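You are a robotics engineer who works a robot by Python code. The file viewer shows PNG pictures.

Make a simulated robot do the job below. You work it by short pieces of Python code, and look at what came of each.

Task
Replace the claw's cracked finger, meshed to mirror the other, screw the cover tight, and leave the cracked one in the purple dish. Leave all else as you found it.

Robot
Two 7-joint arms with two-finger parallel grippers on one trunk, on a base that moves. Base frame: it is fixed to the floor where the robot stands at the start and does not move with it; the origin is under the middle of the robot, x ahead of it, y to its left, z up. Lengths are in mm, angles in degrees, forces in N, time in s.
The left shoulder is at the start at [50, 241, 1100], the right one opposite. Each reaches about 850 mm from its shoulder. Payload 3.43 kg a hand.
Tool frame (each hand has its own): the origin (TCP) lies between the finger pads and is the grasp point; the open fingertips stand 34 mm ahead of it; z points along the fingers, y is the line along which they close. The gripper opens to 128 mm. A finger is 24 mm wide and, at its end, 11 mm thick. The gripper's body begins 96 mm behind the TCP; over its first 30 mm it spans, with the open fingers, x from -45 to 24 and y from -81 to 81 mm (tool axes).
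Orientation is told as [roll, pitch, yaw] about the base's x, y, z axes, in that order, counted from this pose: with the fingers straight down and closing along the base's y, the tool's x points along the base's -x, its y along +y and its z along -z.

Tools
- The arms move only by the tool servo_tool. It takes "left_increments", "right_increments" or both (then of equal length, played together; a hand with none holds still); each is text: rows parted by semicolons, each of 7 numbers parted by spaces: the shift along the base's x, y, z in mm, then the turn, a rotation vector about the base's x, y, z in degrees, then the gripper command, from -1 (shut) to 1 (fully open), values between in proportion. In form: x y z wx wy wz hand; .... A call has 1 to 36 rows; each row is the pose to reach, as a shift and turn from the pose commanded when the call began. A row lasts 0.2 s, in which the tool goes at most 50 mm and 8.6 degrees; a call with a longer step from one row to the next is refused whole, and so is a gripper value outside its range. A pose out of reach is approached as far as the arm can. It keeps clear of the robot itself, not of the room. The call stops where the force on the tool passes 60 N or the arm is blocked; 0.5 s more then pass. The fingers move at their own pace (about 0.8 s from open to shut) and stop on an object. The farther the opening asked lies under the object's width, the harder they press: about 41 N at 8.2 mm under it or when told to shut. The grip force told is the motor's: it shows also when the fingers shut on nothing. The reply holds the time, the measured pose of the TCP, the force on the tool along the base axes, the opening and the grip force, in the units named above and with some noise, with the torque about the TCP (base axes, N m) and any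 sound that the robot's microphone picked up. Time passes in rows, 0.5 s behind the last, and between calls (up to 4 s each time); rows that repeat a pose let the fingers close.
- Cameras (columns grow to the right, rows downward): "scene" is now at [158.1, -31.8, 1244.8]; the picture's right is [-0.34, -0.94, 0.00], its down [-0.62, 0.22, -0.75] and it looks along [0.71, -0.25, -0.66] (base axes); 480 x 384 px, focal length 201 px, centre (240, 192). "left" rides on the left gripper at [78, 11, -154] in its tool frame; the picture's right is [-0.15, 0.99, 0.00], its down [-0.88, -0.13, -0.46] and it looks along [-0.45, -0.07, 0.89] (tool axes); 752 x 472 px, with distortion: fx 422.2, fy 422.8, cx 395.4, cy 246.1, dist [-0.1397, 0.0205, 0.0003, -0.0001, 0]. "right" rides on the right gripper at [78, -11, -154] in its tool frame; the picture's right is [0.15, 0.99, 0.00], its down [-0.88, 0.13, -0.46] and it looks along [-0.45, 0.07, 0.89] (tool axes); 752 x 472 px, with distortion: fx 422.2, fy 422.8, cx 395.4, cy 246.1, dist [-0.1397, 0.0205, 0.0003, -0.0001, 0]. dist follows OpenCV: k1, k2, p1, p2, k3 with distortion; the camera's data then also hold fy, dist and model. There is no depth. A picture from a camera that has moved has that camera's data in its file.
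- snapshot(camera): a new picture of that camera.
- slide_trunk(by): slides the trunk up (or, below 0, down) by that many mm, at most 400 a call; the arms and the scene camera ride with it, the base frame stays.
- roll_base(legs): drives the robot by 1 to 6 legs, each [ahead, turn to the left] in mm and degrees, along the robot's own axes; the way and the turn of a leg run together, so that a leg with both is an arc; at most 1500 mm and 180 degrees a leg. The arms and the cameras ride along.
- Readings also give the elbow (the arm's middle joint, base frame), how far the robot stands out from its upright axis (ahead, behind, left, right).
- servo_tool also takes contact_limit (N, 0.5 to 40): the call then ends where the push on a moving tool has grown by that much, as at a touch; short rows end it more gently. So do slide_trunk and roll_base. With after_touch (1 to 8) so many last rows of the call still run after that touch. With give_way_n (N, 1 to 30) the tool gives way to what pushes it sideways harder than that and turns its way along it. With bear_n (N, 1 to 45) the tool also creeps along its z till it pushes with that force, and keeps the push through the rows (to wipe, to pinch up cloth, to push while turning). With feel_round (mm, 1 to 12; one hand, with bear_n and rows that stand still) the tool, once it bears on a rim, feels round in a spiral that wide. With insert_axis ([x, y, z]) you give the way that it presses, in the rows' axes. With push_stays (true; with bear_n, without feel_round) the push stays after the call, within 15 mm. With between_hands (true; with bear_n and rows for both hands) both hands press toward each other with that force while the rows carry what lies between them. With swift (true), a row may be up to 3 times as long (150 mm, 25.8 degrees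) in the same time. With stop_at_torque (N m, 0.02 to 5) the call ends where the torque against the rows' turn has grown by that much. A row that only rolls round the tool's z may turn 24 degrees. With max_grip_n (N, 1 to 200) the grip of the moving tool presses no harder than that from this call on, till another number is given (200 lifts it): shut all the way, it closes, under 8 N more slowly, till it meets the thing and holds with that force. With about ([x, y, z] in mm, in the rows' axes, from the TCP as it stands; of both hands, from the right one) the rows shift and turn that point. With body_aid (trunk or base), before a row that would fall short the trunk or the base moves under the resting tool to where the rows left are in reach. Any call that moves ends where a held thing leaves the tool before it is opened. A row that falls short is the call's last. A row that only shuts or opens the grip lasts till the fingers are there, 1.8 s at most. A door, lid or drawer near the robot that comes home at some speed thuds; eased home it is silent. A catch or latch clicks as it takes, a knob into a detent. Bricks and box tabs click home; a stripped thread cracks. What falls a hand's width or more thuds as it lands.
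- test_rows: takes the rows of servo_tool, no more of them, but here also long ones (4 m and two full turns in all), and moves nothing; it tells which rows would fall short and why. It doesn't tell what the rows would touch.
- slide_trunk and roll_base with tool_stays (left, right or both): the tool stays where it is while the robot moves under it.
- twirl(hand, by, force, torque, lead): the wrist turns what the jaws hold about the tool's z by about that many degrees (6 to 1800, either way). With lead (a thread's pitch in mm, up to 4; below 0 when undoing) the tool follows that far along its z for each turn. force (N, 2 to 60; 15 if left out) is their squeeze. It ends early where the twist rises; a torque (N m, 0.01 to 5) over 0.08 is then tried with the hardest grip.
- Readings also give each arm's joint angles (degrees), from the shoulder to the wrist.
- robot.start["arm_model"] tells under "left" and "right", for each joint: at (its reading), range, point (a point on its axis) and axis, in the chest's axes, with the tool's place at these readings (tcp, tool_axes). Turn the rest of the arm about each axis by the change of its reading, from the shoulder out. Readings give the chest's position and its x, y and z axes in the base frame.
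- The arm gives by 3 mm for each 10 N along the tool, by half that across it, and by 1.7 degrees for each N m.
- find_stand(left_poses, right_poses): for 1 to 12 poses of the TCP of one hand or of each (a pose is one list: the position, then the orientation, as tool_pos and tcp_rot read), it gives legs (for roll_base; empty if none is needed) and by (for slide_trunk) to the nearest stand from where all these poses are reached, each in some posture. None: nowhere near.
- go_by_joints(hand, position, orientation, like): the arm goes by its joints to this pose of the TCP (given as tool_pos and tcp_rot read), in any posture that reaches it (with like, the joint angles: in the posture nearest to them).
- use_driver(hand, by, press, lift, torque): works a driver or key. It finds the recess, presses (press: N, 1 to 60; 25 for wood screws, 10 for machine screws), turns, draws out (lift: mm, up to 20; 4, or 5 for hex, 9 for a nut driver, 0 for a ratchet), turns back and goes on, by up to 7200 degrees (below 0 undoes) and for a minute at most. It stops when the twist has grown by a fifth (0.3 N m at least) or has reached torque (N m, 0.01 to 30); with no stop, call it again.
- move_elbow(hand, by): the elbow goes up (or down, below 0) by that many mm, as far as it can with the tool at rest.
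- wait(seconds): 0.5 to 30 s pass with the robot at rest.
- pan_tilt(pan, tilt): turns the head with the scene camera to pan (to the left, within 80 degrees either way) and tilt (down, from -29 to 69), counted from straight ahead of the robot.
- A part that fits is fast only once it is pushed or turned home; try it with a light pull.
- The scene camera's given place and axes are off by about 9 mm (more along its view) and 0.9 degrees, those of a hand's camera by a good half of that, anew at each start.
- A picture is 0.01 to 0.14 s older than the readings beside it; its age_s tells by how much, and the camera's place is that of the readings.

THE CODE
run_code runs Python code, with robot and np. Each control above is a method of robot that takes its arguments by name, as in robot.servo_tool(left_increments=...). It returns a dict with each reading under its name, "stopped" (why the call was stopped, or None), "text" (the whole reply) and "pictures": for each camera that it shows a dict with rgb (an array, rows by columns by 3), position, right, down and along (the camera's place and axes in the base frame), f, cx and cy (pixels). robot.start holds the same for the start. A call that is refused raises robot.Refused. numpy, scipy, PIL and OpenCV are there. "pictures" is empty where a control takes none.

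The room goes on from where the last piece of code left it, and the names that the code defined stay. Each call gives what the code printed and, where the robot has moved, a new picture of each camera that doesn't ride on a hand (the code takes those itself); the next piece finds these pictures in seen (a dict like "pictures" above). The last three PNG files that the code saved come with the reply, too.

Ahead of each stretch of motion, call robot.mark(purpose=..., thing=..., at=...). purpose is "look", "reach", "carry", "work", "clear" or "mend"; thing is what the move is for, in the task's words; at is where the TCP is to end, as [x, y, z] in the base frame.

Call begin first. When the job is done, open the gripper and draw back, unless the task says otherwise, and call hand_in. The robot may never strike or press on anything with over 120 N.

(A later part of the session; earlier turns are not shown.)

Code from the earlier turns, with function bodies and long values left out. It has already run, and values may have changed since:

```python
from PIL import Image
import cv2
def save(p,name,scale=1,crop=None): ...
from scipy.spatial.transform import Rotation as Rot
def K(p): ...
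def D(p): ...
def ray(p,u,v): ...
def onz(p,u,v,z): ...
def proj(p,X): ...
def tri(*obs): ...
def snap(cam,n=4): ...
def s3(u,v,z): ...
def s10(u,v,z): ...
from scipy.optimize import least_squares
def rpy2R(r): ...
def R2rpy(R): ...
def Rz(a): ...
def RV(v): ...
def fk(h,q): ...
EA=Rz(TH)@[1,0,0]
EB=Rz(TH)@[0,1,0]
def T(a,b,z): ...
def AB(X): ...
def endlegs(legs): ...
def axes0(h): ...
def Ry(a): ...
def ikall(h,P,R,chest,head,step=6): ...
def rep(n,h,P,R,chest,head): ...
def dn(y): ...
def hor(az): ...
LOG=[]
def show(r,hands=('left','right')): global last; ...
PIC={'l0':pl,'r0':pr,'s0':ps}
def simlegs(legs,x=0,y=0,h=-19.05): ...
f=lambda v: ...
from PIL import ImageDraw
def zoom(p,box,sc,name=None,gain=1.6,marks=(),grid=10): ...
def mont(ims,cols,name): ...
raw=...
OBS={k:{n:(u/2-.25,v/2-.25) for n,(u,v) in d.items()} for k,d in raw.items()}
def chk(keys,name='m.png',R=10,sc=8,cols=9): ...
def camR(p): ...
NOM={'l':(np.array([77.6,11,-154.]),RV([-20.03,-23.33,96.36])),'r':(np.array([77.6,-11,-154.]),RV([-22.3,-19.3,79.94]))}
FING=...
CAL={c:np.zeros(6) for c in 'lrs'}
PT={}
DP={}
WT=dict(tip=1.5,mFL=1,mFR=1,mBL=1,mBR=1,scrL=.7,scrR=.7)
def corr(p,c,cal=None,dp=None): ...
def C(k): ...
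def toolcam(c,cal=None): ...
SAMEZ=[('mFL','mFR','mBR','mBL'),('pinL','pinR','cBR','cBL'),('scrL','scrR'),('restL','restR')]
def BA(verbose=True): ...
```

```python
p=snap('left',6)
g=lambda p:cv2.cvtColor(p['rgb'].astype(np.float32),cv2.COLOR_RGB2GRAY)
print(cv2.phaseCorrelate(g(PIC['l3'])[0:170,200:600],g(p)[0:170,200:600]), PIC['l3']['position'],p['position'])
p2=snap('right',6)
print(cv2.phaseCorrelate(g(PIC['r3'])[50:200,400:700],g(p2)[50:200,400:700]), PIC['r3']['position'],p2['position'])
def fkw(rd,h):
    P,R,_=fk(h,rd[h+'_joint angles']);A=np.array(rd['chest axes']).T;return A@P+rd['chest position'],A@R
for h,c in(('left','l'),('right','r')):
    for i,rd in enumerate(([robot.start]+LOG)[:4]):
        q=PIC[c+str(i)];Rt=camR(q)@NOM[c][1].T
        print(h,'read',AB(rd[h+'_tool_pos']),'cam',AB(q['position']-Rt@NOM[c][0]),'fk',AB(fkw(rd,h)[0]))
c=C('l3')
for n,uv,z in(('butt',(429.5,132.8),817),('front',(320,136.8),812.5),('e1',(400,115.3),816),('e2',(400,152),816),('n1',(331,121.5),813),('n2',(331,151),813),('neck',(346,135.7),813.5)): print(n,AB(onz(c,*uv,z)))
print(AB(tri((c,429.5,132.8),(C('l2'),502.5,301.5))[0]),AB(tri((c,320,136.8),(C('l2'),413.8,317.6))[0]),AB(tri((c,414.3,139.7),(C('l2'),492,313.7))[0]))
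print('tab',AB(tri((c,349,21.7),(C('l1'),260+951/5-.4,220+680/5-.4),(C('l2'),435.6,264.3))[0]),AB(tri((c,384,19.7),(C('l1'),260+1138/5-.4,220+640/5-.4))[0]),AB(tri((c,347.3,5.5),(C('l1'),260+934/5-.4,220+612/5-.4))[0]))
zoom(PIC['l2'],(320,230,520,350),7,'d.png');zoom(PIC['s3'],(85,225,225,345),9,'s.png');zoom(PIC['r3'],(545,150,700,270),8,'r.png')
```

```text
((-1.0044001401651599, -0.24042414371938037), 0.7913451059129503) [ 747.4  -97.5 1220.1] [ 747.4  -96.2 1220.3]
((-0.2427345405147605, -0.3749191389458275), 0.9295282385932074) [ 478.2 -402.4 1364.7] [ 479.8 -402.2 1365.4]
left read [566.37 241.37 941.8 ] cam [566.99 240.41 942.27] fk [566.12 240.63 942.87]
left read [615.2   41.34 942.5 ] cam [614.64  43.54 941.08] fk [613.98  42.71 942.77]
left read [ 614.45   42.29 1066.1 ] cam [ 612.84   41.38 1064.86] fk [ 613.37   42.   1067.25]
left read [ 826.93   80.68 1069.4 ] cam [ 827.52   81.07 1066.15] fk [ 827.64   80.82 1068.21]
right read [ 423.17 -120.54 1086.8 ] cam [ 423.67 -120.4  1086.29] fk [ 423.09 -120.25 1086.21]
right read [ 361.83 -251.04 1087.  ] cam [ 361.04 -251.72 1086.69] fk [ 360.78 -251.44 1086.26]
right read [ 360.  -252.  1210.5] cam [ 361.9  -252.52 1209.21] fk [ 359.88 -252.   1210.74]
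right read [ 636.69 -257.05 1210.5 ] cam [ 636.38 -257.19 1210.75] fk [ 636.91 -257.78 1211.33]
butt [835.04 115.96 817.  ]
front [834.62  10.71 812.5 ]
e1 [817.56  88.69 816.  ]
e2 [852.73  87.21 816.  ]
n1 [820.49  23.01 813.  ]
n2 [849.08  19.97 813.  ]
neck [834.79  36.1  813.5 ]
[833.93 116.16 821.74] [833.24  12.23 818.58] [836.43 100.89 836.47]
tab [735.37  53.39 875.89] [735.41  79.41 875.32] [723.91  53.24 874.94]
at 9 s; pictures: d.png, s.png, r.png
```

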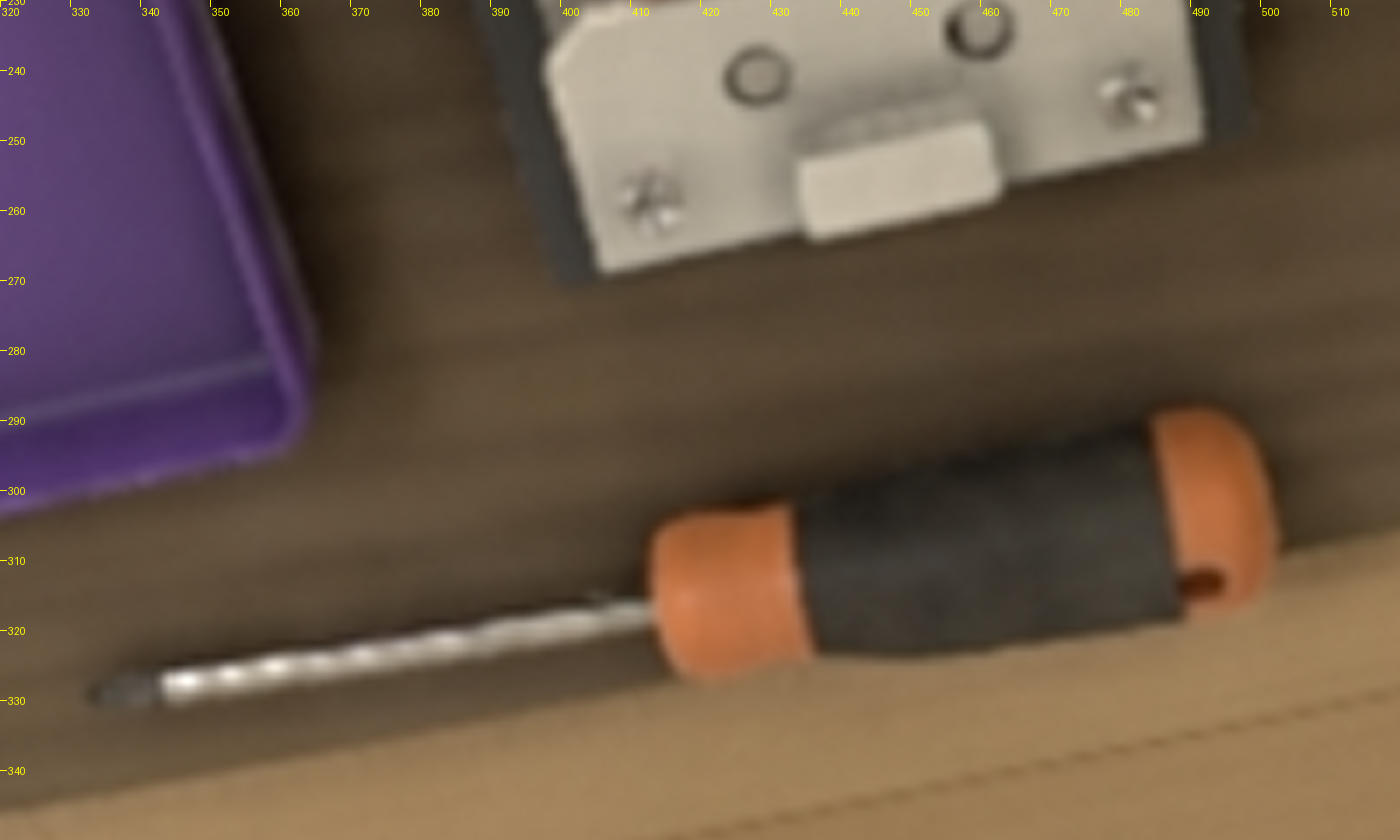

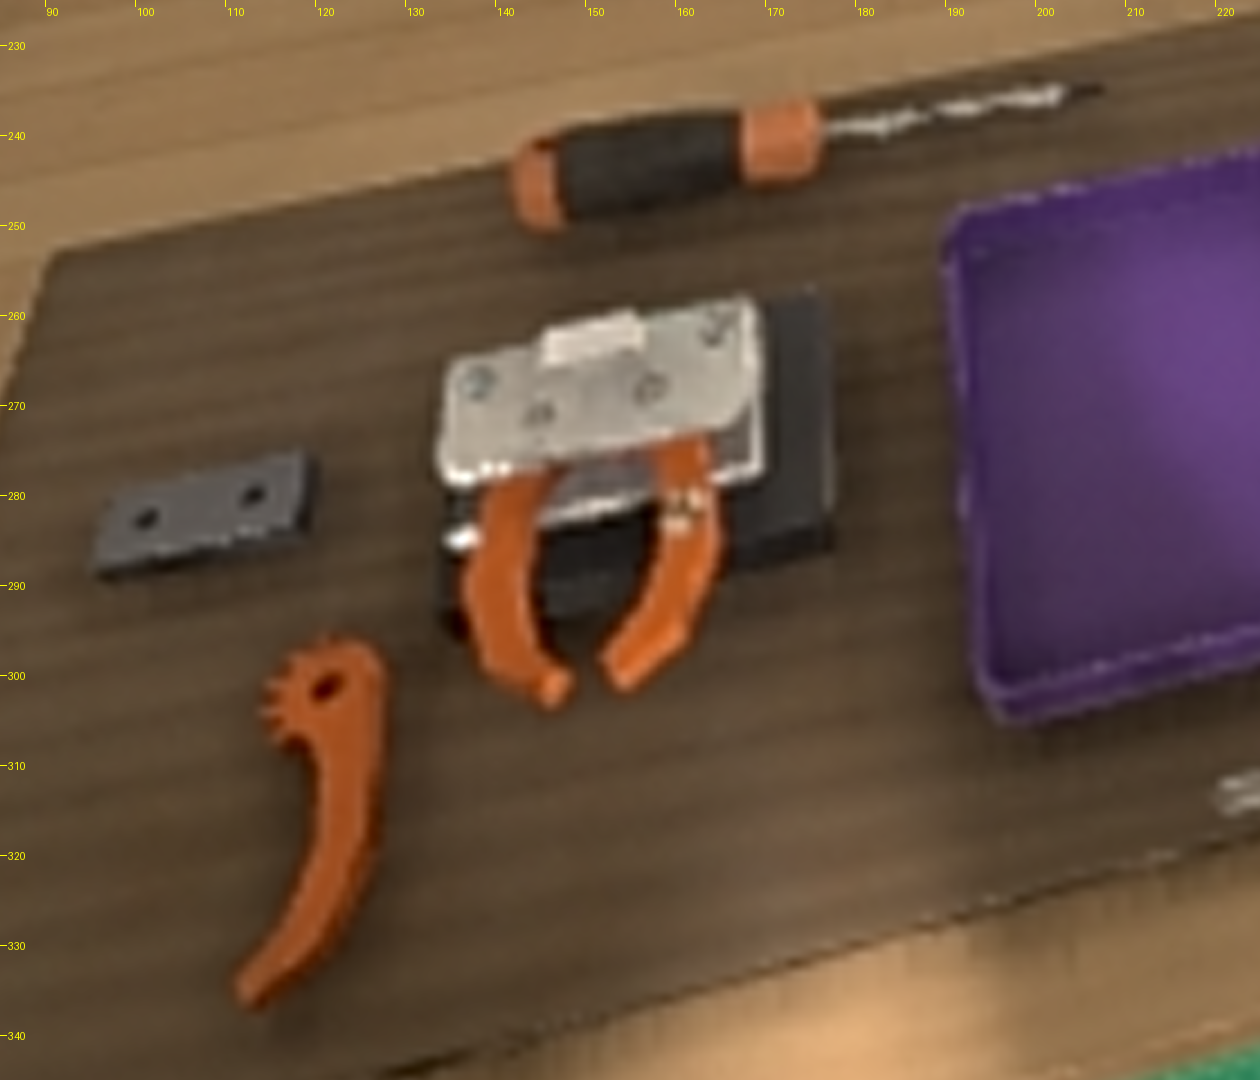

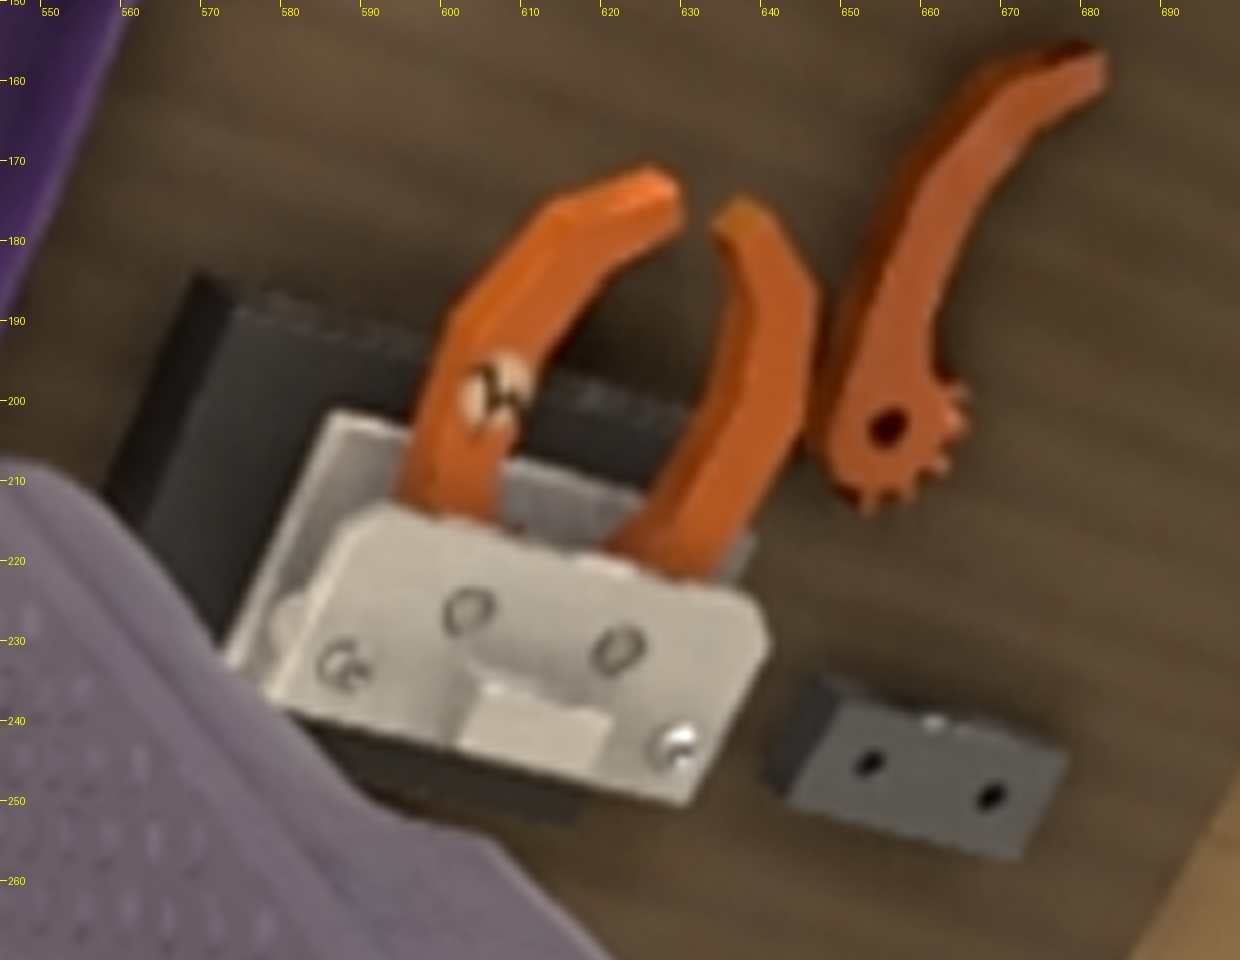

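```python
from scipy.ndimage import gaussian_filter1d
def pose(h,rd=None):
    rd=rd or last
    P,R=fkw(rd,h);P1=np.array(rd[h+'_tool_pos']);R1=rpy2R(rd[h+'_tcp_rot'])
    return P1,R1
def G(w): return float(np.clip(w/64-1,-1,1))
GW={'left':128,'right':128}
def path(h,wps,n=None,vmax=40,wmax=7.5,rnd=.04,ease=True):
    """wps: list of (P,R,width); gives rows (shift, rotvec, width) on one flowing path"""
    P0,Ra=pose(h);pts=[(P0,Ra,GW[h])]
    for P,R,w in wps: pts.append((pts[-1][0] if P is None else np.array(P,float),pts[-1][1] if R is None else R,pts[-1][2] if w is None else w))
    V=np.array([np.r_[P-P0,Rot.from_matrix(R@Ra.T).as_rotvec(degrees=True),w] for P,R,w in pts])
    L=np.maximum(np.maximum(np.linalg.norm(np.diff(V[:,:3],axis=0),axis=1)/vmax,np.linalg.norm(np.diff(V[:,3:6],axis=0),axis=1)/wmax),.05)
    s=np.r_[0,np.cumsum(L)];N=1001;u=np.linspace(0,s[-1],N)
    Y=np.stack([np.interp(u,s,V[:,k]) for k in range(7)],1)
    if len(wps)>1 and rnd>0:
        Z=np.r_[2*Y[0]-Y[:0:-1],Y,2*Y[-1]-Y[-2::-1]];Y=gaussian_filter1d(Z,rnd*N,axis=0)[N-1:2*N-1]
    n=n or int(np.ceil(s[-1]))+(2 if ease else 0)
    v=np.ones(n)
    if ease and n>=5: v[[0,-1]]=.33;v[[1,-2]]=.72
    elif ease and n>=3: v[[0,-1]]=.55
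    t=np.cumsum(v)/v.sum()
    return np.stack([np.interp(t*(N-1),np.arange(N),Y[:,k]) for k in range(7)],1)
def txt(rows): return '; '.join(' '.join('%.2f'%x for x in r[:6])+' %.4f'%G(r[6]) for r in rows)
def run(left=None,right=None,test=False,**kw):
    a={h+'_increments':txt(x) for h,x in(('left',left),('right',right)) if x is not None}
    if test:
        r=robot.test_rows(**a);print(r['text']);return r
    r=robot.servo_tool(**a,**kw)
    for h,x in(('left',left),('right',right)):
        if x is not None: GW[h]=x[-1][6]
    show(r,[h for h,x in(('left',left),('right',right)) if x is not None]);return r
RD={}
def shot(k,n=4):
    cam={'l':'left','r':'right','s':'scene'}[k[0]];PIC[k]=p=snap(cam,n);RD[k]=LOG[-1]
    if k[0]!='s':
        Rt=camR(p)@NOM[k[0]][1].T
        print(k,'read',AB(last[cam+'_tool_pos']),'cam',AB(p['position']-Rt@NOM[k[0]][0]),'fk',AB(fkw(last,cam)[0]))
    return p
Rdrv=RV(EA*2.0)@RV(EB*-7)@dn(90)
print(AB(Rdrv[:,2]),AB(Rdrv[:,0]))
neck=T(834,24,815.5);Pdrv=neck-26.5*Rdrv[:,2];print(AB(Pdrv))
rows=path('left',[(Pdrv+[0,0,55],Rdrv,52)])
run(left=np.r_[rows,[rows[-1]-[0,0,55,0,0,0,0]]],test=True)
```

```text
[ 0.12  0.03 -0.99] [ 0.   -1.   -0.03]
[830.77  23.08 841.79]
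every row is in reach
at 9 s; pictures: scene
```

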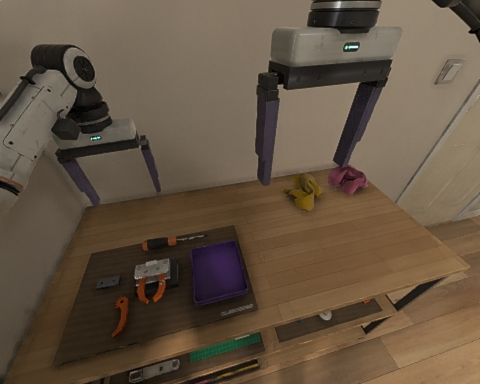

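```python
robot.mark(purpose='reach',thing='screwdriver',at=Pdrv.round(1).tolist())
run(left=rows)
p=shot('l4')
c=C('l4');zoom(p,(0,0,752,472),2,'l.png',marks=[proj(c,x) for x in list(PT.values())+[neck,T(834,116,820)] if (x-c['position'])@c['along']>50],grid=50,gain=1.3)
```

```text
t 12.1 stopped: None | base [205.2, -133.5, -7.6] chest [207.9, -134.4, 1226.0]
  left ab [829.9  23.4 895.3] rot [-6.9, -2.2, 76.2] F [-0.5, 0.3, 0.0] M [0.03, 0.01, -0.02] w 51.1 g 0.2
      q [57.4, -10.0, -30.3, 49.0, 15.8, -98.1, 113.2] elb ab [ 527.  127. 1078.]
  extra {"left joints allow a turn about the tool's z of": [300.0, -60.0]}
l4 read [829.87  23.43 895.3 ] cam [830.06  22.11 894.82] fk [830.41  23.01 895.68]
at 12 s; pictures: scene, l.png
```

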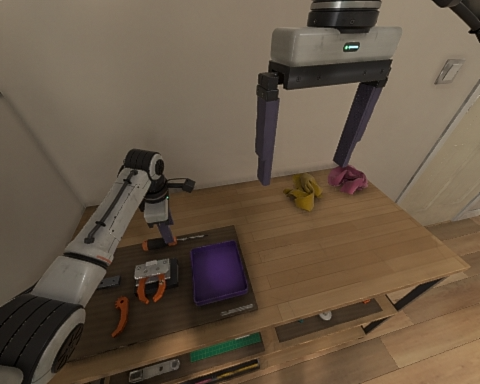

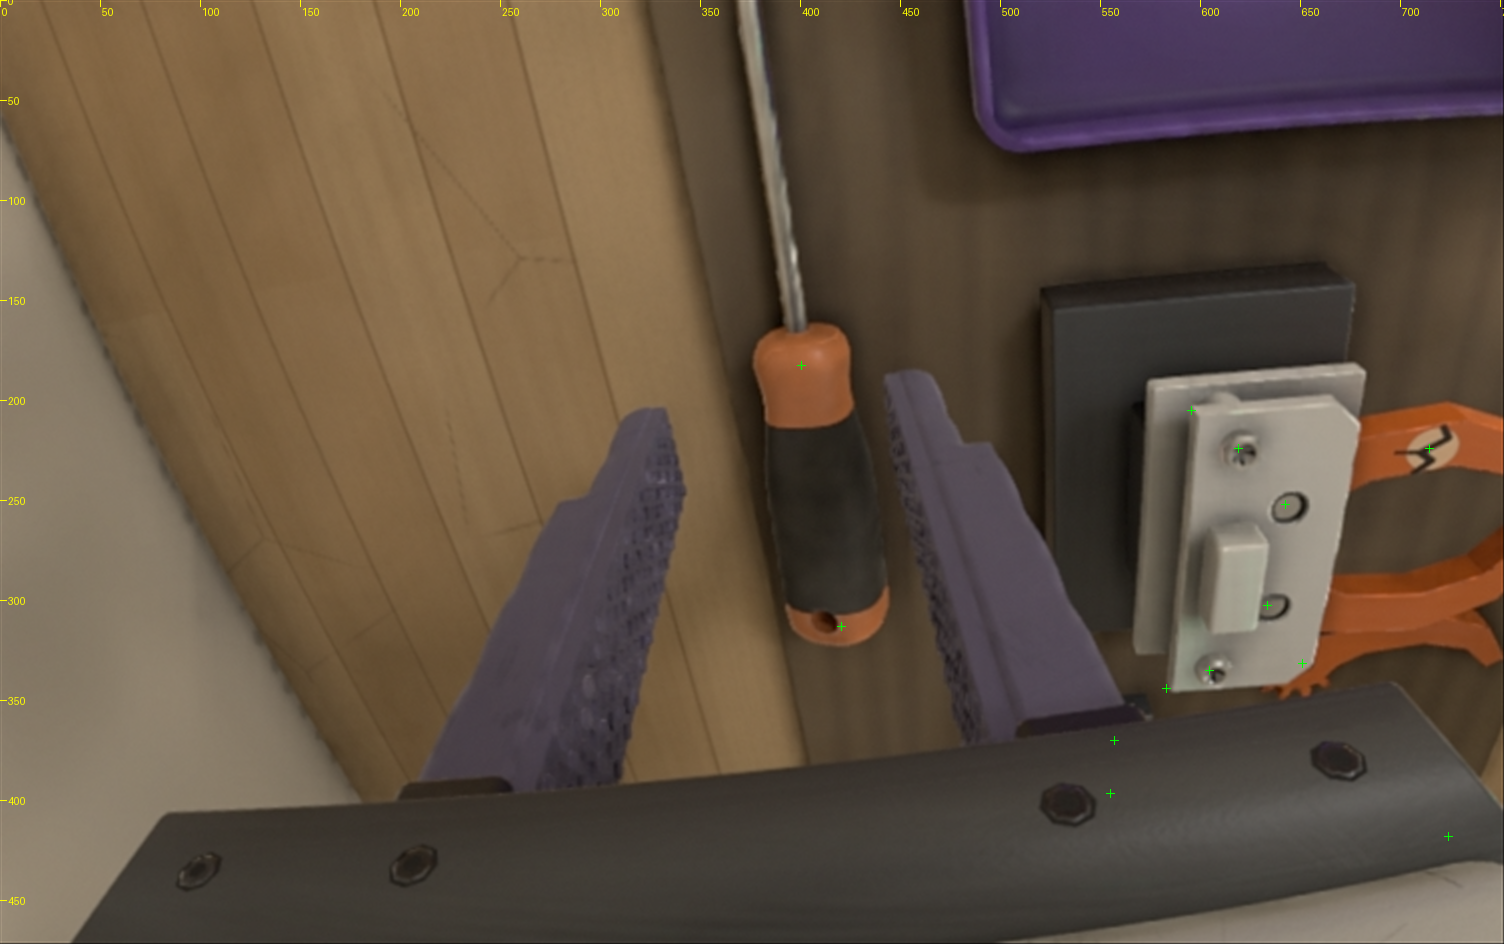

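```python
def fuse(k,rd):
    p=PIC[k];h={'l':'left','r':'right'}[k[0]]
    if 'pos_raw' not in p: p['pos_raw']=p['position'].copy()
    Rt=camR(p)@NOM[k[0]][1].T;o=Rt@NOM[k[0]][0]
    p['position']=(p['pos_raw']+(np.array(rd[h+'_tool_pos'])+o)+(fkw(rd,h)[0]+o))/3
for i,rd in enumerate(([robot.start]+LOG)[:4]):
    for c in 'lr': fuse(c+str(i),rd)
fuse('l4',RD['l4'])
_shot=shot
def shot(k,n=4):
    p=_shot(k,n)
    if k[0]!='s': fuse(k,RD[k])
    return p
OBS['l4']={n:(u/2,v/2) for n,(u,v) in dict(pinR=(1289,508),pinL=(1272,606),scrR=(1242,452),scrL=(1215,673),crack=(1433,450),cBR=(1196,407),cBL=(1172,692)).items()}
chk(['l4'],R=14,sc=7,cols=7);zoom(PIC['l4'],(560,170,752,360),6,'l.png',gain=1.3)
BA()
```

```text
l0 [ 0.04  0.13  0.05  0.03 -0.01 -0.03] rms 0.39 {}
l1 [-0.17  0.03 -0.03 -0.01  0.03 -0.  ] rms 0.42 {'mFL': [-0.6, -1.0]}
l2 [ 0.53 -0.19  0.23 -0.05 -0.08  0.05] rms 0.47 {'mFL': [-1.3, -0.1], 'mFR': [0.3, 1.2]}
l3 [-0.35  0.28 -0.09  0.03  0.04 -0.01] rms 0.34 {}
r3 [-0.02  0.12  0.04  0.02 -0.    0.  ] rms 0.59 {'mFL': [0.3, 2.3]}
r0 [ 0.04 -0.01  0.05  0.   -0.01 -0.01] rms 0.08 {}
l4 [-0.05 -0.38 -0.24 -0.05 -0.    0.01] rms 0.38 {}
fing l [ 0.18 -0.37 -0.12  0.01  0.04 -0.   -0.23  0.63]
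fing r [ 0.04  0.02  0.03 -0.08  0.07  0.39 -0.3  -0.4 ]
{'l': array([ 3.62, -2.92,  0.67, -0.16, -0.15,  0.13]), 'r': array([-2.69, -0.49,  5.21, -0.18,  0.14,  0.59]), 's': array([-0.,  0.,  0., -0., -0.,  0.])} {'l': array([0.53, 0.56, 0.45, 0.15, 0.13, 0.08]), 'r': array([0.48, 0.5 , 0.45, 0.13, 0.11, 0.1 ]), 's': array([5. , 5. , 8. , 0.6, 0.6, 0.6])} halfw 11.569341005931854
cBL [738.61 108.29 866.1 ] [0.46 0.42 0.71]
cBR [739.36  23.7  865.74] [0.47 0.41 0.7 ]
crack [679.09  41.22 861.5 ] [0.44 0.4  0.66]
mBR [ 860.68 -182.29  802.44] [1.16 1.19 1.21]
mFL [579.24 275.42 802.46] [0.81 0.91 1.2 ]
mFR [ 581.82 -184.04  802.39] [0.79 0.92 1.19]
nhole [675.47 149.89 815.32] [0.62 0.48 0.97]
pinL [715.08  81.15 865.9 ] [0.44 0.41 0.69]
pinR [714.97  51.25 866.09] [0.45 0.41 0.68]
restL [738.69 211.34 816.09] [0.65 0.55 0.93]
restR [739.   181.29 816.03] [0.63 0.53 0.92]
scrL [728.78  99.21 869.48] [0.49 0.47 0.75]
scrR [729.13  33.23 869.39] [0.5  0.45 0.74]
tip [833.65 -89.27 809.91] [1.35 1.45 2.16]
at 12 s; pictures: m.png, l.png
```

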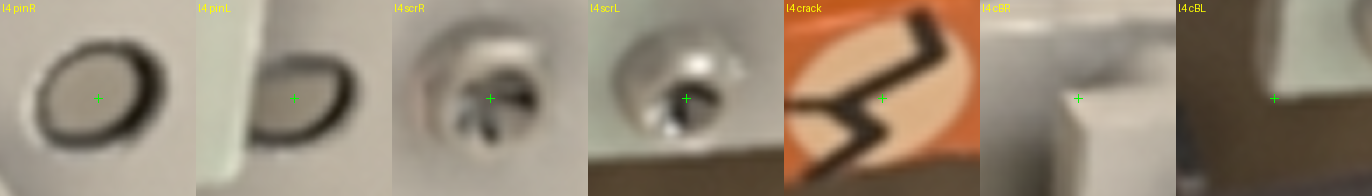

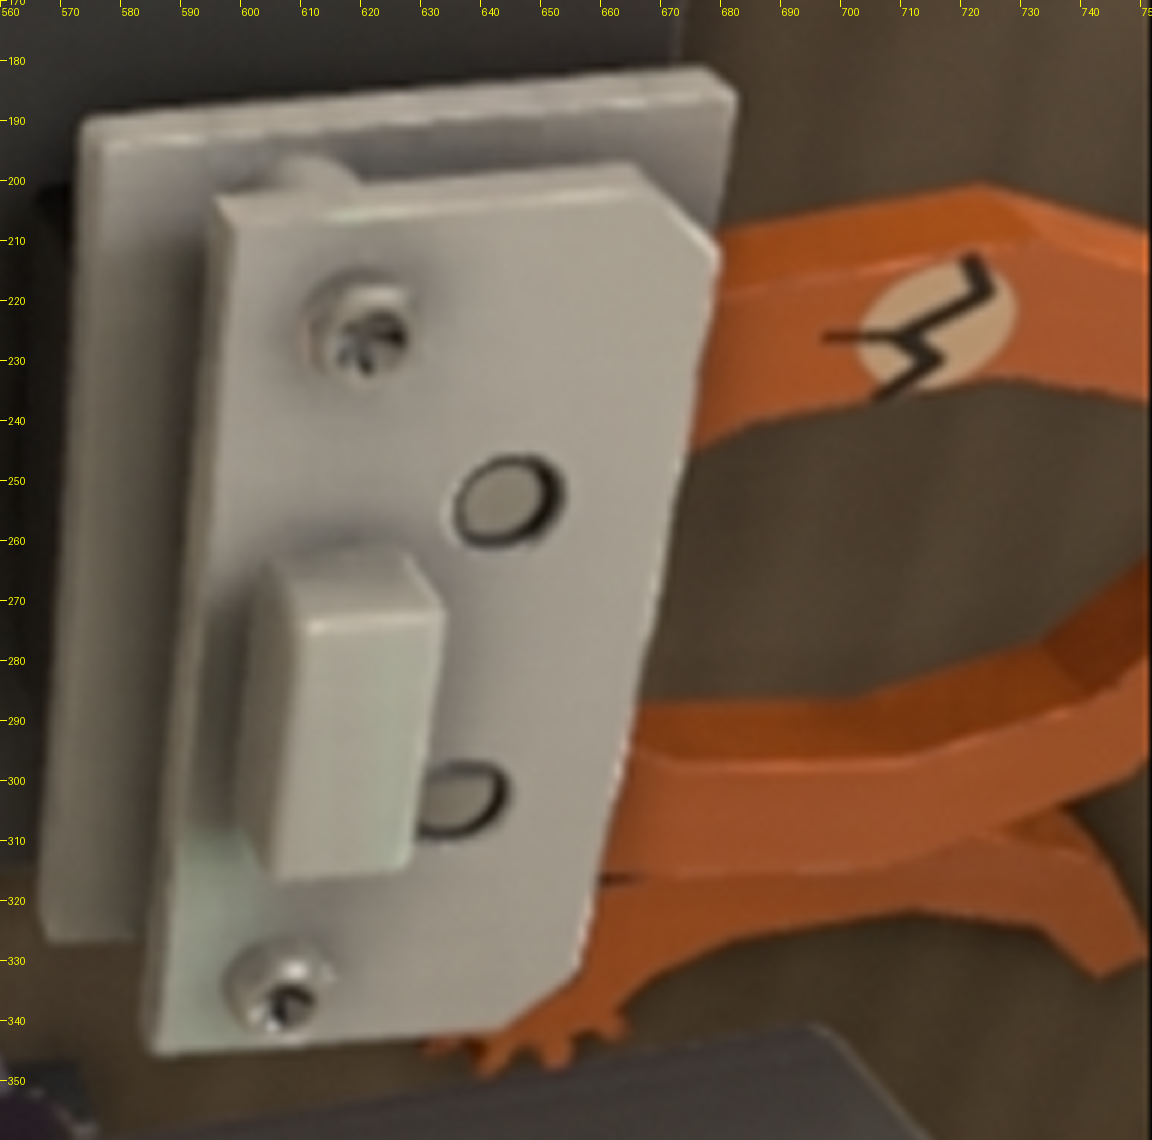

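```python
neck=T(833.3,27,818.5);Pdrv=neck-25.5*Rdrv[:,2]
rows=path('left',[(Pdrv,Rdrv,44)],vmax=22)
shut=rows[-1].copy();shut[6]=0
run(left=np.r_[rows,[shut]])
p=shot('l5');zoom(p,(0,0,752,472),2,'l.png',grid=50,gain=1.3)
Pdrv_real,Rdrv_real=pose('left')
for az in(-10,-20,-30):
  for P in ((760,-70,1010),(780,-50,1010)): rep('ho%d'%az,'left',T(*P),hor(az),np.array(last['chest position']),-7.8)
rep('r','right',T(785,-79,1062),dn(-110),np.array(last['chest position']),-7.8)
```

```text
t 14.1 stopped: None | base [205.1, -133.5, -7.6] chest [207.3, -134.3, 1226.0]
  left ab [829.9  26.3 845.8] rot [-7.0, -1.8, 76.2] F [-2.5, 1.6, 4.0] M [0.07, 0.05, -0.01] w 26.8 g 41.2
      q [55.0, -10.4, -30.4, 43.1, 14.8, -90.4, 111.9] elb ab [ 521.  128. 1065.]
  extra {"left joints allow a turn about the tool's z of": [300.0, -60.0]}
l5 read [829.88  26.31 845.8 ] cam [828.86  26.33 843.81] fk [830.3   25.31 845.62]
ho-10 left 52
   sw 0 [  4.  -3. -42. 107. -53. -33.  48.] mg 20 elb [295. 138. 919.]
   sw 60 [ 45.  18. -86. 107. -43. -71.  88.] mg 37 elb [ 464.  265. 1016.]
   sw 0 [   4.   -3.  -42.  107.  127.   33. -132.] mg 20 elb [295. 138. 919.]
   sw 60 [ 45.  18. -86. 107. 137.  71. -92.] mg 27 elb [ 464.  265. 1016.]
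ho-10 left 51
   sw 0 [  5.  -3. -37. 106. -46. -29.  42.] mg 20 elb [301. 138. 920.]
   sw 60 [ 45.  21. -83. 106. -43. -65.  89.] mg 38 elb [ 457.  278. 1017.]
   sw 0 [   5.   -3.  -37.  106.  134.   29. -138.] mg 20 elb [301. 138. 920.]
   sw 60 [ 45.  21. -83. 106. 137.  65. -91.] mg 27 elb [ 457.  278. 1017.]
ho-20 left 53
   sw 0 [  2.  -1. -35. 109. -22. -23.  21.] mg 22 elb [287. 148. 917.]
   sw 60 [ 43.  25. -81. 109. -43. -55.  88.] mg 35 elb [ 444.  296. 1015.]
   sw 0 [   2.   -1.  -35.  109.  158.   23. -159.] mg 6 elb [287. 148. 917.]
   sw 60 [ 43.  25. -81. 109. 137.  55. -92.] mg 27 elb [ 444.  296. 1015.]
ho-20 left 52
   sw 0 [  4.  -2. -30. 107. -11. -22.  10.] mg 21 elb [297. 147. 918.]
   sw 60 [ 42.  27. -77. 107. -42. -49.  88.] mg 37 elb [ 437.  306. 1016.]
   sw 6 [   6.    2.  -34.  107.  161.   23. -158.] mg 3 elb [307. 169. 919.]
   sw 60 [ 42.  27. -77. 107. 138.  49. -92.] mg 26 elb [ 437.  306. 1016.]
ho-30 left 52
   sw 0 [  2.  -1. -27. 109.  22. -23. -21.] mg 22 elb [289. 152. 917.]
   sw 60 [ 40.  30. -75. 109. -42. -37.  87.] mg 35 elb [ 426.  319. 1015.]
   sw 0 [   2.   -1.  -27.  109. -158.   23.  159.] mg 6 elb [289. 152. 917.]
   sw 60 [ 40.  30. -75. 109. 138.  37. -93.] mg 26 elb [ 426.  319. 1015.]
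ho-30 left 52
   sw 0 [  4.  -2. -23. 107.  33. -25. -30.] mg 21 elb [301. 151. 919.]
   sw 60 [ 39.  31. -71. 107. -41. -32.  87.] mg 37 elb [ 421.  326. 1016.]
   sw 0 [   4.   -2.  -23.  107. -147.   25.  150.] mg 17 elb [301. 151. 919.]
   sw 60 [ 39.  31. -71. 107. 139.  32. -93.] mg 25 elb [ 421.  326. 1016.]
r right 32
   sw 60 [  82.    7.  -59.   65.   68. -112.  167.] mg 3 elb [ 617. -304. 1190.]
   sw 60 [  82.    7.  -59.   65.   68. -112.  167.] mg 3 elb [ 617. -304. 1190.]
   sw 60 [  82.    7.  -59.   65. -112.  112.  -13.] mg 3 elb [ 617. -304. 1190.]
   sw 60 [  82.    7.  -59.   65. -112.  112.  -13.] mg 3 elb [ 617. -304. 1190.]
at 14 s; pictures: scene, l.png
```

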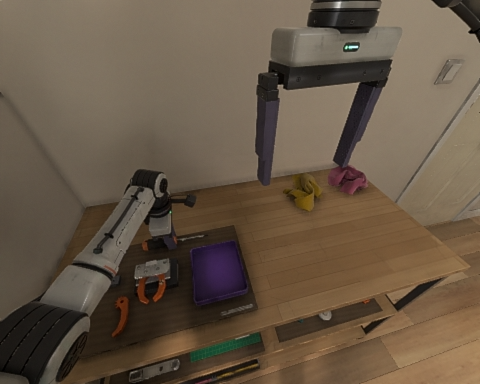

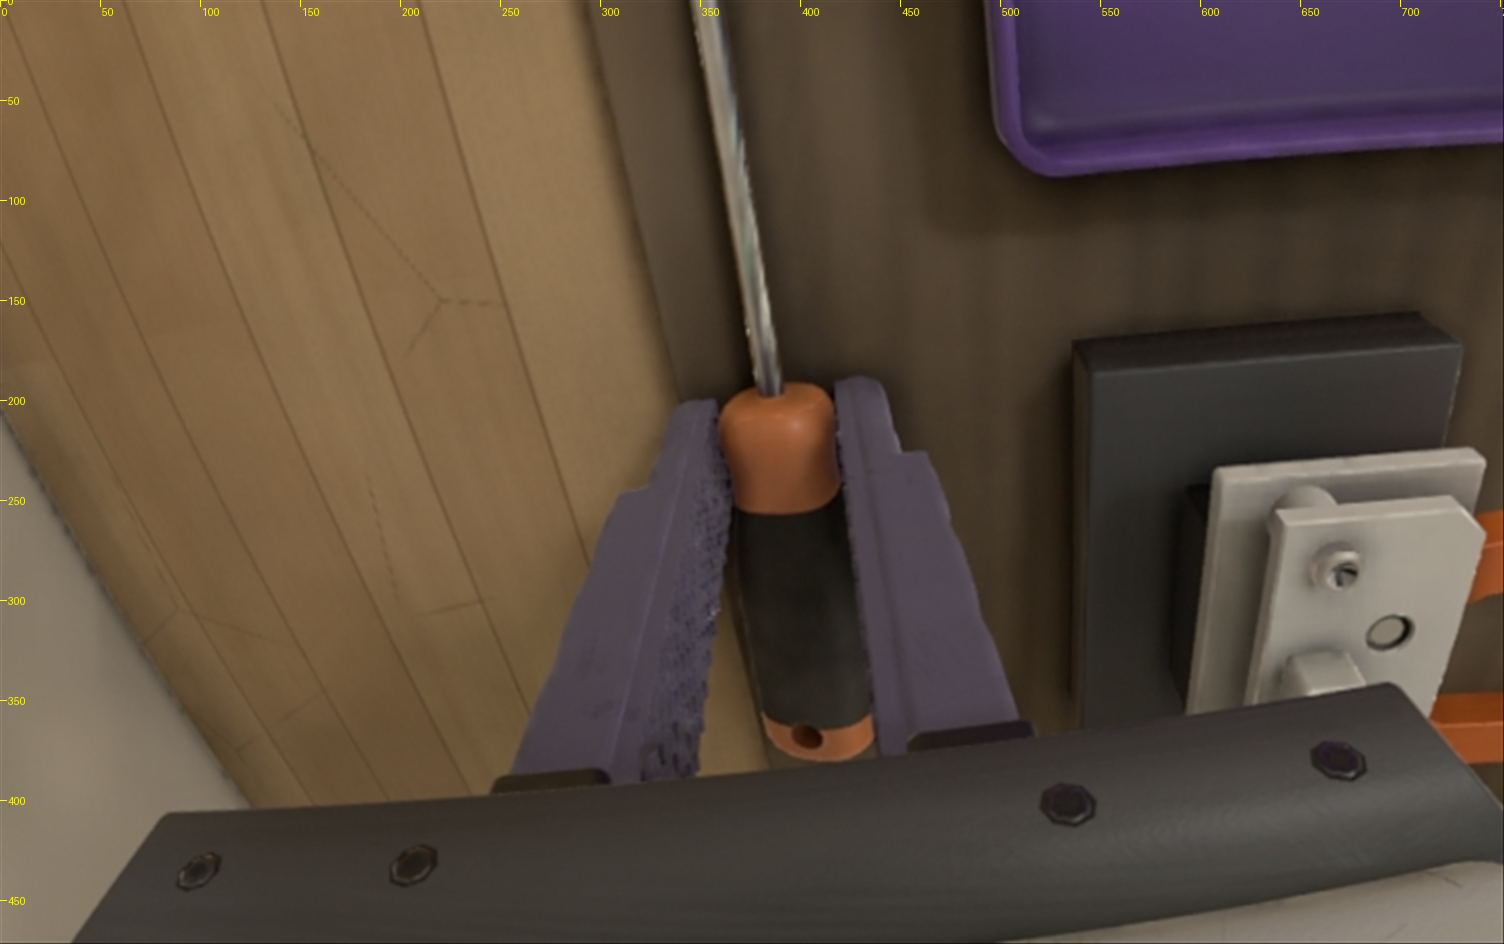

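```python
OBS['l5']={n:(u/2,v/2) for n,(u,v) in dict(pinR=(1389.5,632),scrR=(1343,574),cBR=(1283,526)).items()}
AZ=-15;Pho=T(765,-70,1015);Rho=hor(AZ);Rr=dn(AZ-90)
axis_ho=Pho+26.3*Rho[:,2]
P0,Ra=pose('left')
rl=path('left',[(P0+[0,0,70],None,0),(Pho,Rho,0)],vmax=35,wmax=7.5)
rr=path('right',[(axis_ho+[0,0,150],Rr,62)],n=len(rl))
print(len(rl))
Q0,Qa=pose('right')
for a,b in zip(rl,rr):
    R=RV(a[3:6])@Ra;P=P0+a[:3]
    print('tip',AB(P+R@[116,0,26]).round(),'butt',AB(P+R@[-90,0,26]).round(),'cam',AB(P+R@[78,11,-154]).round(),'wrist',AB(P+R@[0,0,-236]).round(),'R',AB(Q0+b[:3]).round())
run(left=rl,right=rr,test=True)
```

```text
21
tip [833. -89. 827.] butt [833. 117. 834.] cam [ 800.  -56. 1006.] wrist [ 801.   19. 1091.] R [ 639. -253. 1210.]
tip [833. -89. 851.] butt [833. 117. 858.] cam [ 799.  -57. 1029.] wrist [ 800.   18. 1115.] R [ 645. -246. 1208.]
tip [830. -90. 875.] butt [835. 116. 886.] cam [ 794.  -60. 1054.] wrist [ 795.   13. 1140.] R [ 653. -237. 1206.]
tip [823. -92. 883.] butt [838. 112. 904.] cam [ 778.  -69. 1061.] wrist [ 778.    1. 1151.] R [ 661. -227. 1204.]
tip [814. -95. 883.] butt [842. 106. 918.] cam [ 758.  -79. 1058.] wrist [ 756.  -15. 1152.] R [ 669. -218. 1201.]
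tip [805. -96. 881.] butt [846.  99. 932.] cam [ 737.  -87. 1052.] wrist [ 733.  -29. 1150.] R [ 677. -208. 1199.]
tip [797. -97. 879.] butt [849.  91. 946.] cam [ 717.  -93. 1045.] wrist [ 710.  -41. 1146.] R [ 685. -199. 1196.]
tip [791. -97. 876.] butt [851.  82. 960.] cam [ 699.  -97. 1036.] wrist [ 687.  -51. 1140.] R [ 693. -190. 1194.]
tip [785. -96. 875.] butt [852.  71. 974.] cam [ 681.  -99. 1027.] wrist [ 665.  -59. 1132.] R [ 701. -180. 1192.]
tip [781. -95. 873.] butt [852.  60. 988.] cam [ 665.  -98. 1017.] wrist [ 644.  -64. 1123.] R [ 709. -171. 1189.]
tip [778. -93. 872.] butt [ 851.   48. 1003.] cam [ 651.  -96. 1007.] wrist [ 625.  -67. 1113.] R [ 717. -162. 1187.]
tip [775. -91. 872.] butt [ 849.   36. 1017.] cam [639. -93. 996.] wrist [ 606.  -68. 1102.] R [ 725. -152. 1184.]
tip [774. -89. 872.] butt [ 845.   23. 1030.] cam [629. -87. 986.] wrist [ 590.  -67. 1091.] R [ 734. -143. 1182.]
tip [774. -86. 873.] butt [ 841.    9. 1043.] cam [621. -80. 976.] wrist [ 576.  -63. 1079.] R [ 742. -133. 1180.]
tip [775. -84. 875.] butt [ 835.   -5. 1056.] cam [615. -72. 966.] wrist [ 563.  -58. 1067.] R [ 750. -124. 1177.]
tip [776. -82. 878.] butt [ 828.  -20. 1067.] cam [611. -63. 958.] wrist [ 553.  -51. 1055.] R [ 758. -115. 1175.]
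tip [779. -80. 881.] butt [ 820.  -34. 1078.] cam [610. -53. 951.] wrist [ 545.  -42. 1044.] R [ 766. -105. 1172.]
tip [782. -78. 886.] butt [ 811.  -48. 1088.] cam [611. -42. 944.] wrist [ 540.  -32. 1033.] R [ 774.  -96. 1170.]
tip [786. -77. 892.] butt [ 801.  -62. 1097.] cam [614. -31. 940.] wrist [ 537.  -21. 1024.] R [ 782.  -87. 1168.]
tip [789. -77. 897.] butt [ 794.  -72. 1103.] cam [617. -23. 938.] wrist [ 537.  -13. 1018.] R [ 788.  -80. 1166.]
tip [790. -77. 899.] butt [ 790.  -77. 1105.] cam [619. -20. 937.] wrist [ 537.   -9. 1015.] R [ 790.  -77. 1165.]
every row is in reach
at 14 s; pictures: scene
```

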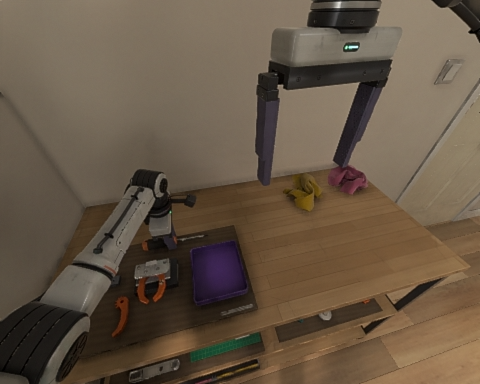

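```python
n=len(rr);u=np.clip((np.arange(1,n+1)-8)/(n-8),0,1);u=u*u*(3-2*u)
rr[:,:3]=u[:,None]*rr[-1,:3]
t=run(left=rl,right=rr,test=True)
if 'every row' in t['text']:
    robot.mark(purpose='carry',thing='screwdriver',at=Pho.round(1).tolist())
    run(left=rl,right=rr)
    zoom(shot('l6'),(0,0,752,472),2,'l.png',grid=50,gain=1.3);zoom(shot('r6'),(0,0,752,472),2,'r.png',grid=50,gain=1.3);shot('s6')
```

```text
every row is in reach
t 18.9 stopped: None | base [205.2, -133.5, -7.6] chest [208.0, -134.8, 1225.4]
  left ab [ 764.7  -70.8 1013.8] rot [-77.2, -89.9, 48.5] F [-0.6, 0.0, -1.4] M [-0.03, 0.02, 0.0] w 26.8 g 40.9
      q [53.8, 21.5, -93.4, 107.8, -39.2, -68.0, 95.3] elb ab [ 486.  283. 1051.]
  right ab [ 791.8  -77.4 1164.1] rot [-0.4, 0.0, -118.9] F [0.4, -0.5, 0.1] M [0.01, 0.01, 0.0] w 63.2 g 0.0
      q [115.9, 5.5, -105.3, 51.8, -61.9, 96.7, -24.4] elb ab [ 590. -296. 1356.]
  extra {"left joints allow a turn about the tool's z of": [320.0, -120.0], "right joints allow a turn about the tool's z of": [210.0, -150.0]}
l6 read [ 764.67  -70.85 1013.8 ] cam [ 765.66  -71.49 1013.46] fk [ 765.64  -71.45 1012.48]
r6 read [ 791.81  -77.36 1164.1 ] cam [ 790.51  -76.95 1165.59] fk [ 791.72  -78.74 1163.75]
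at 19 s; pictures: scene, l.png, r.png
```

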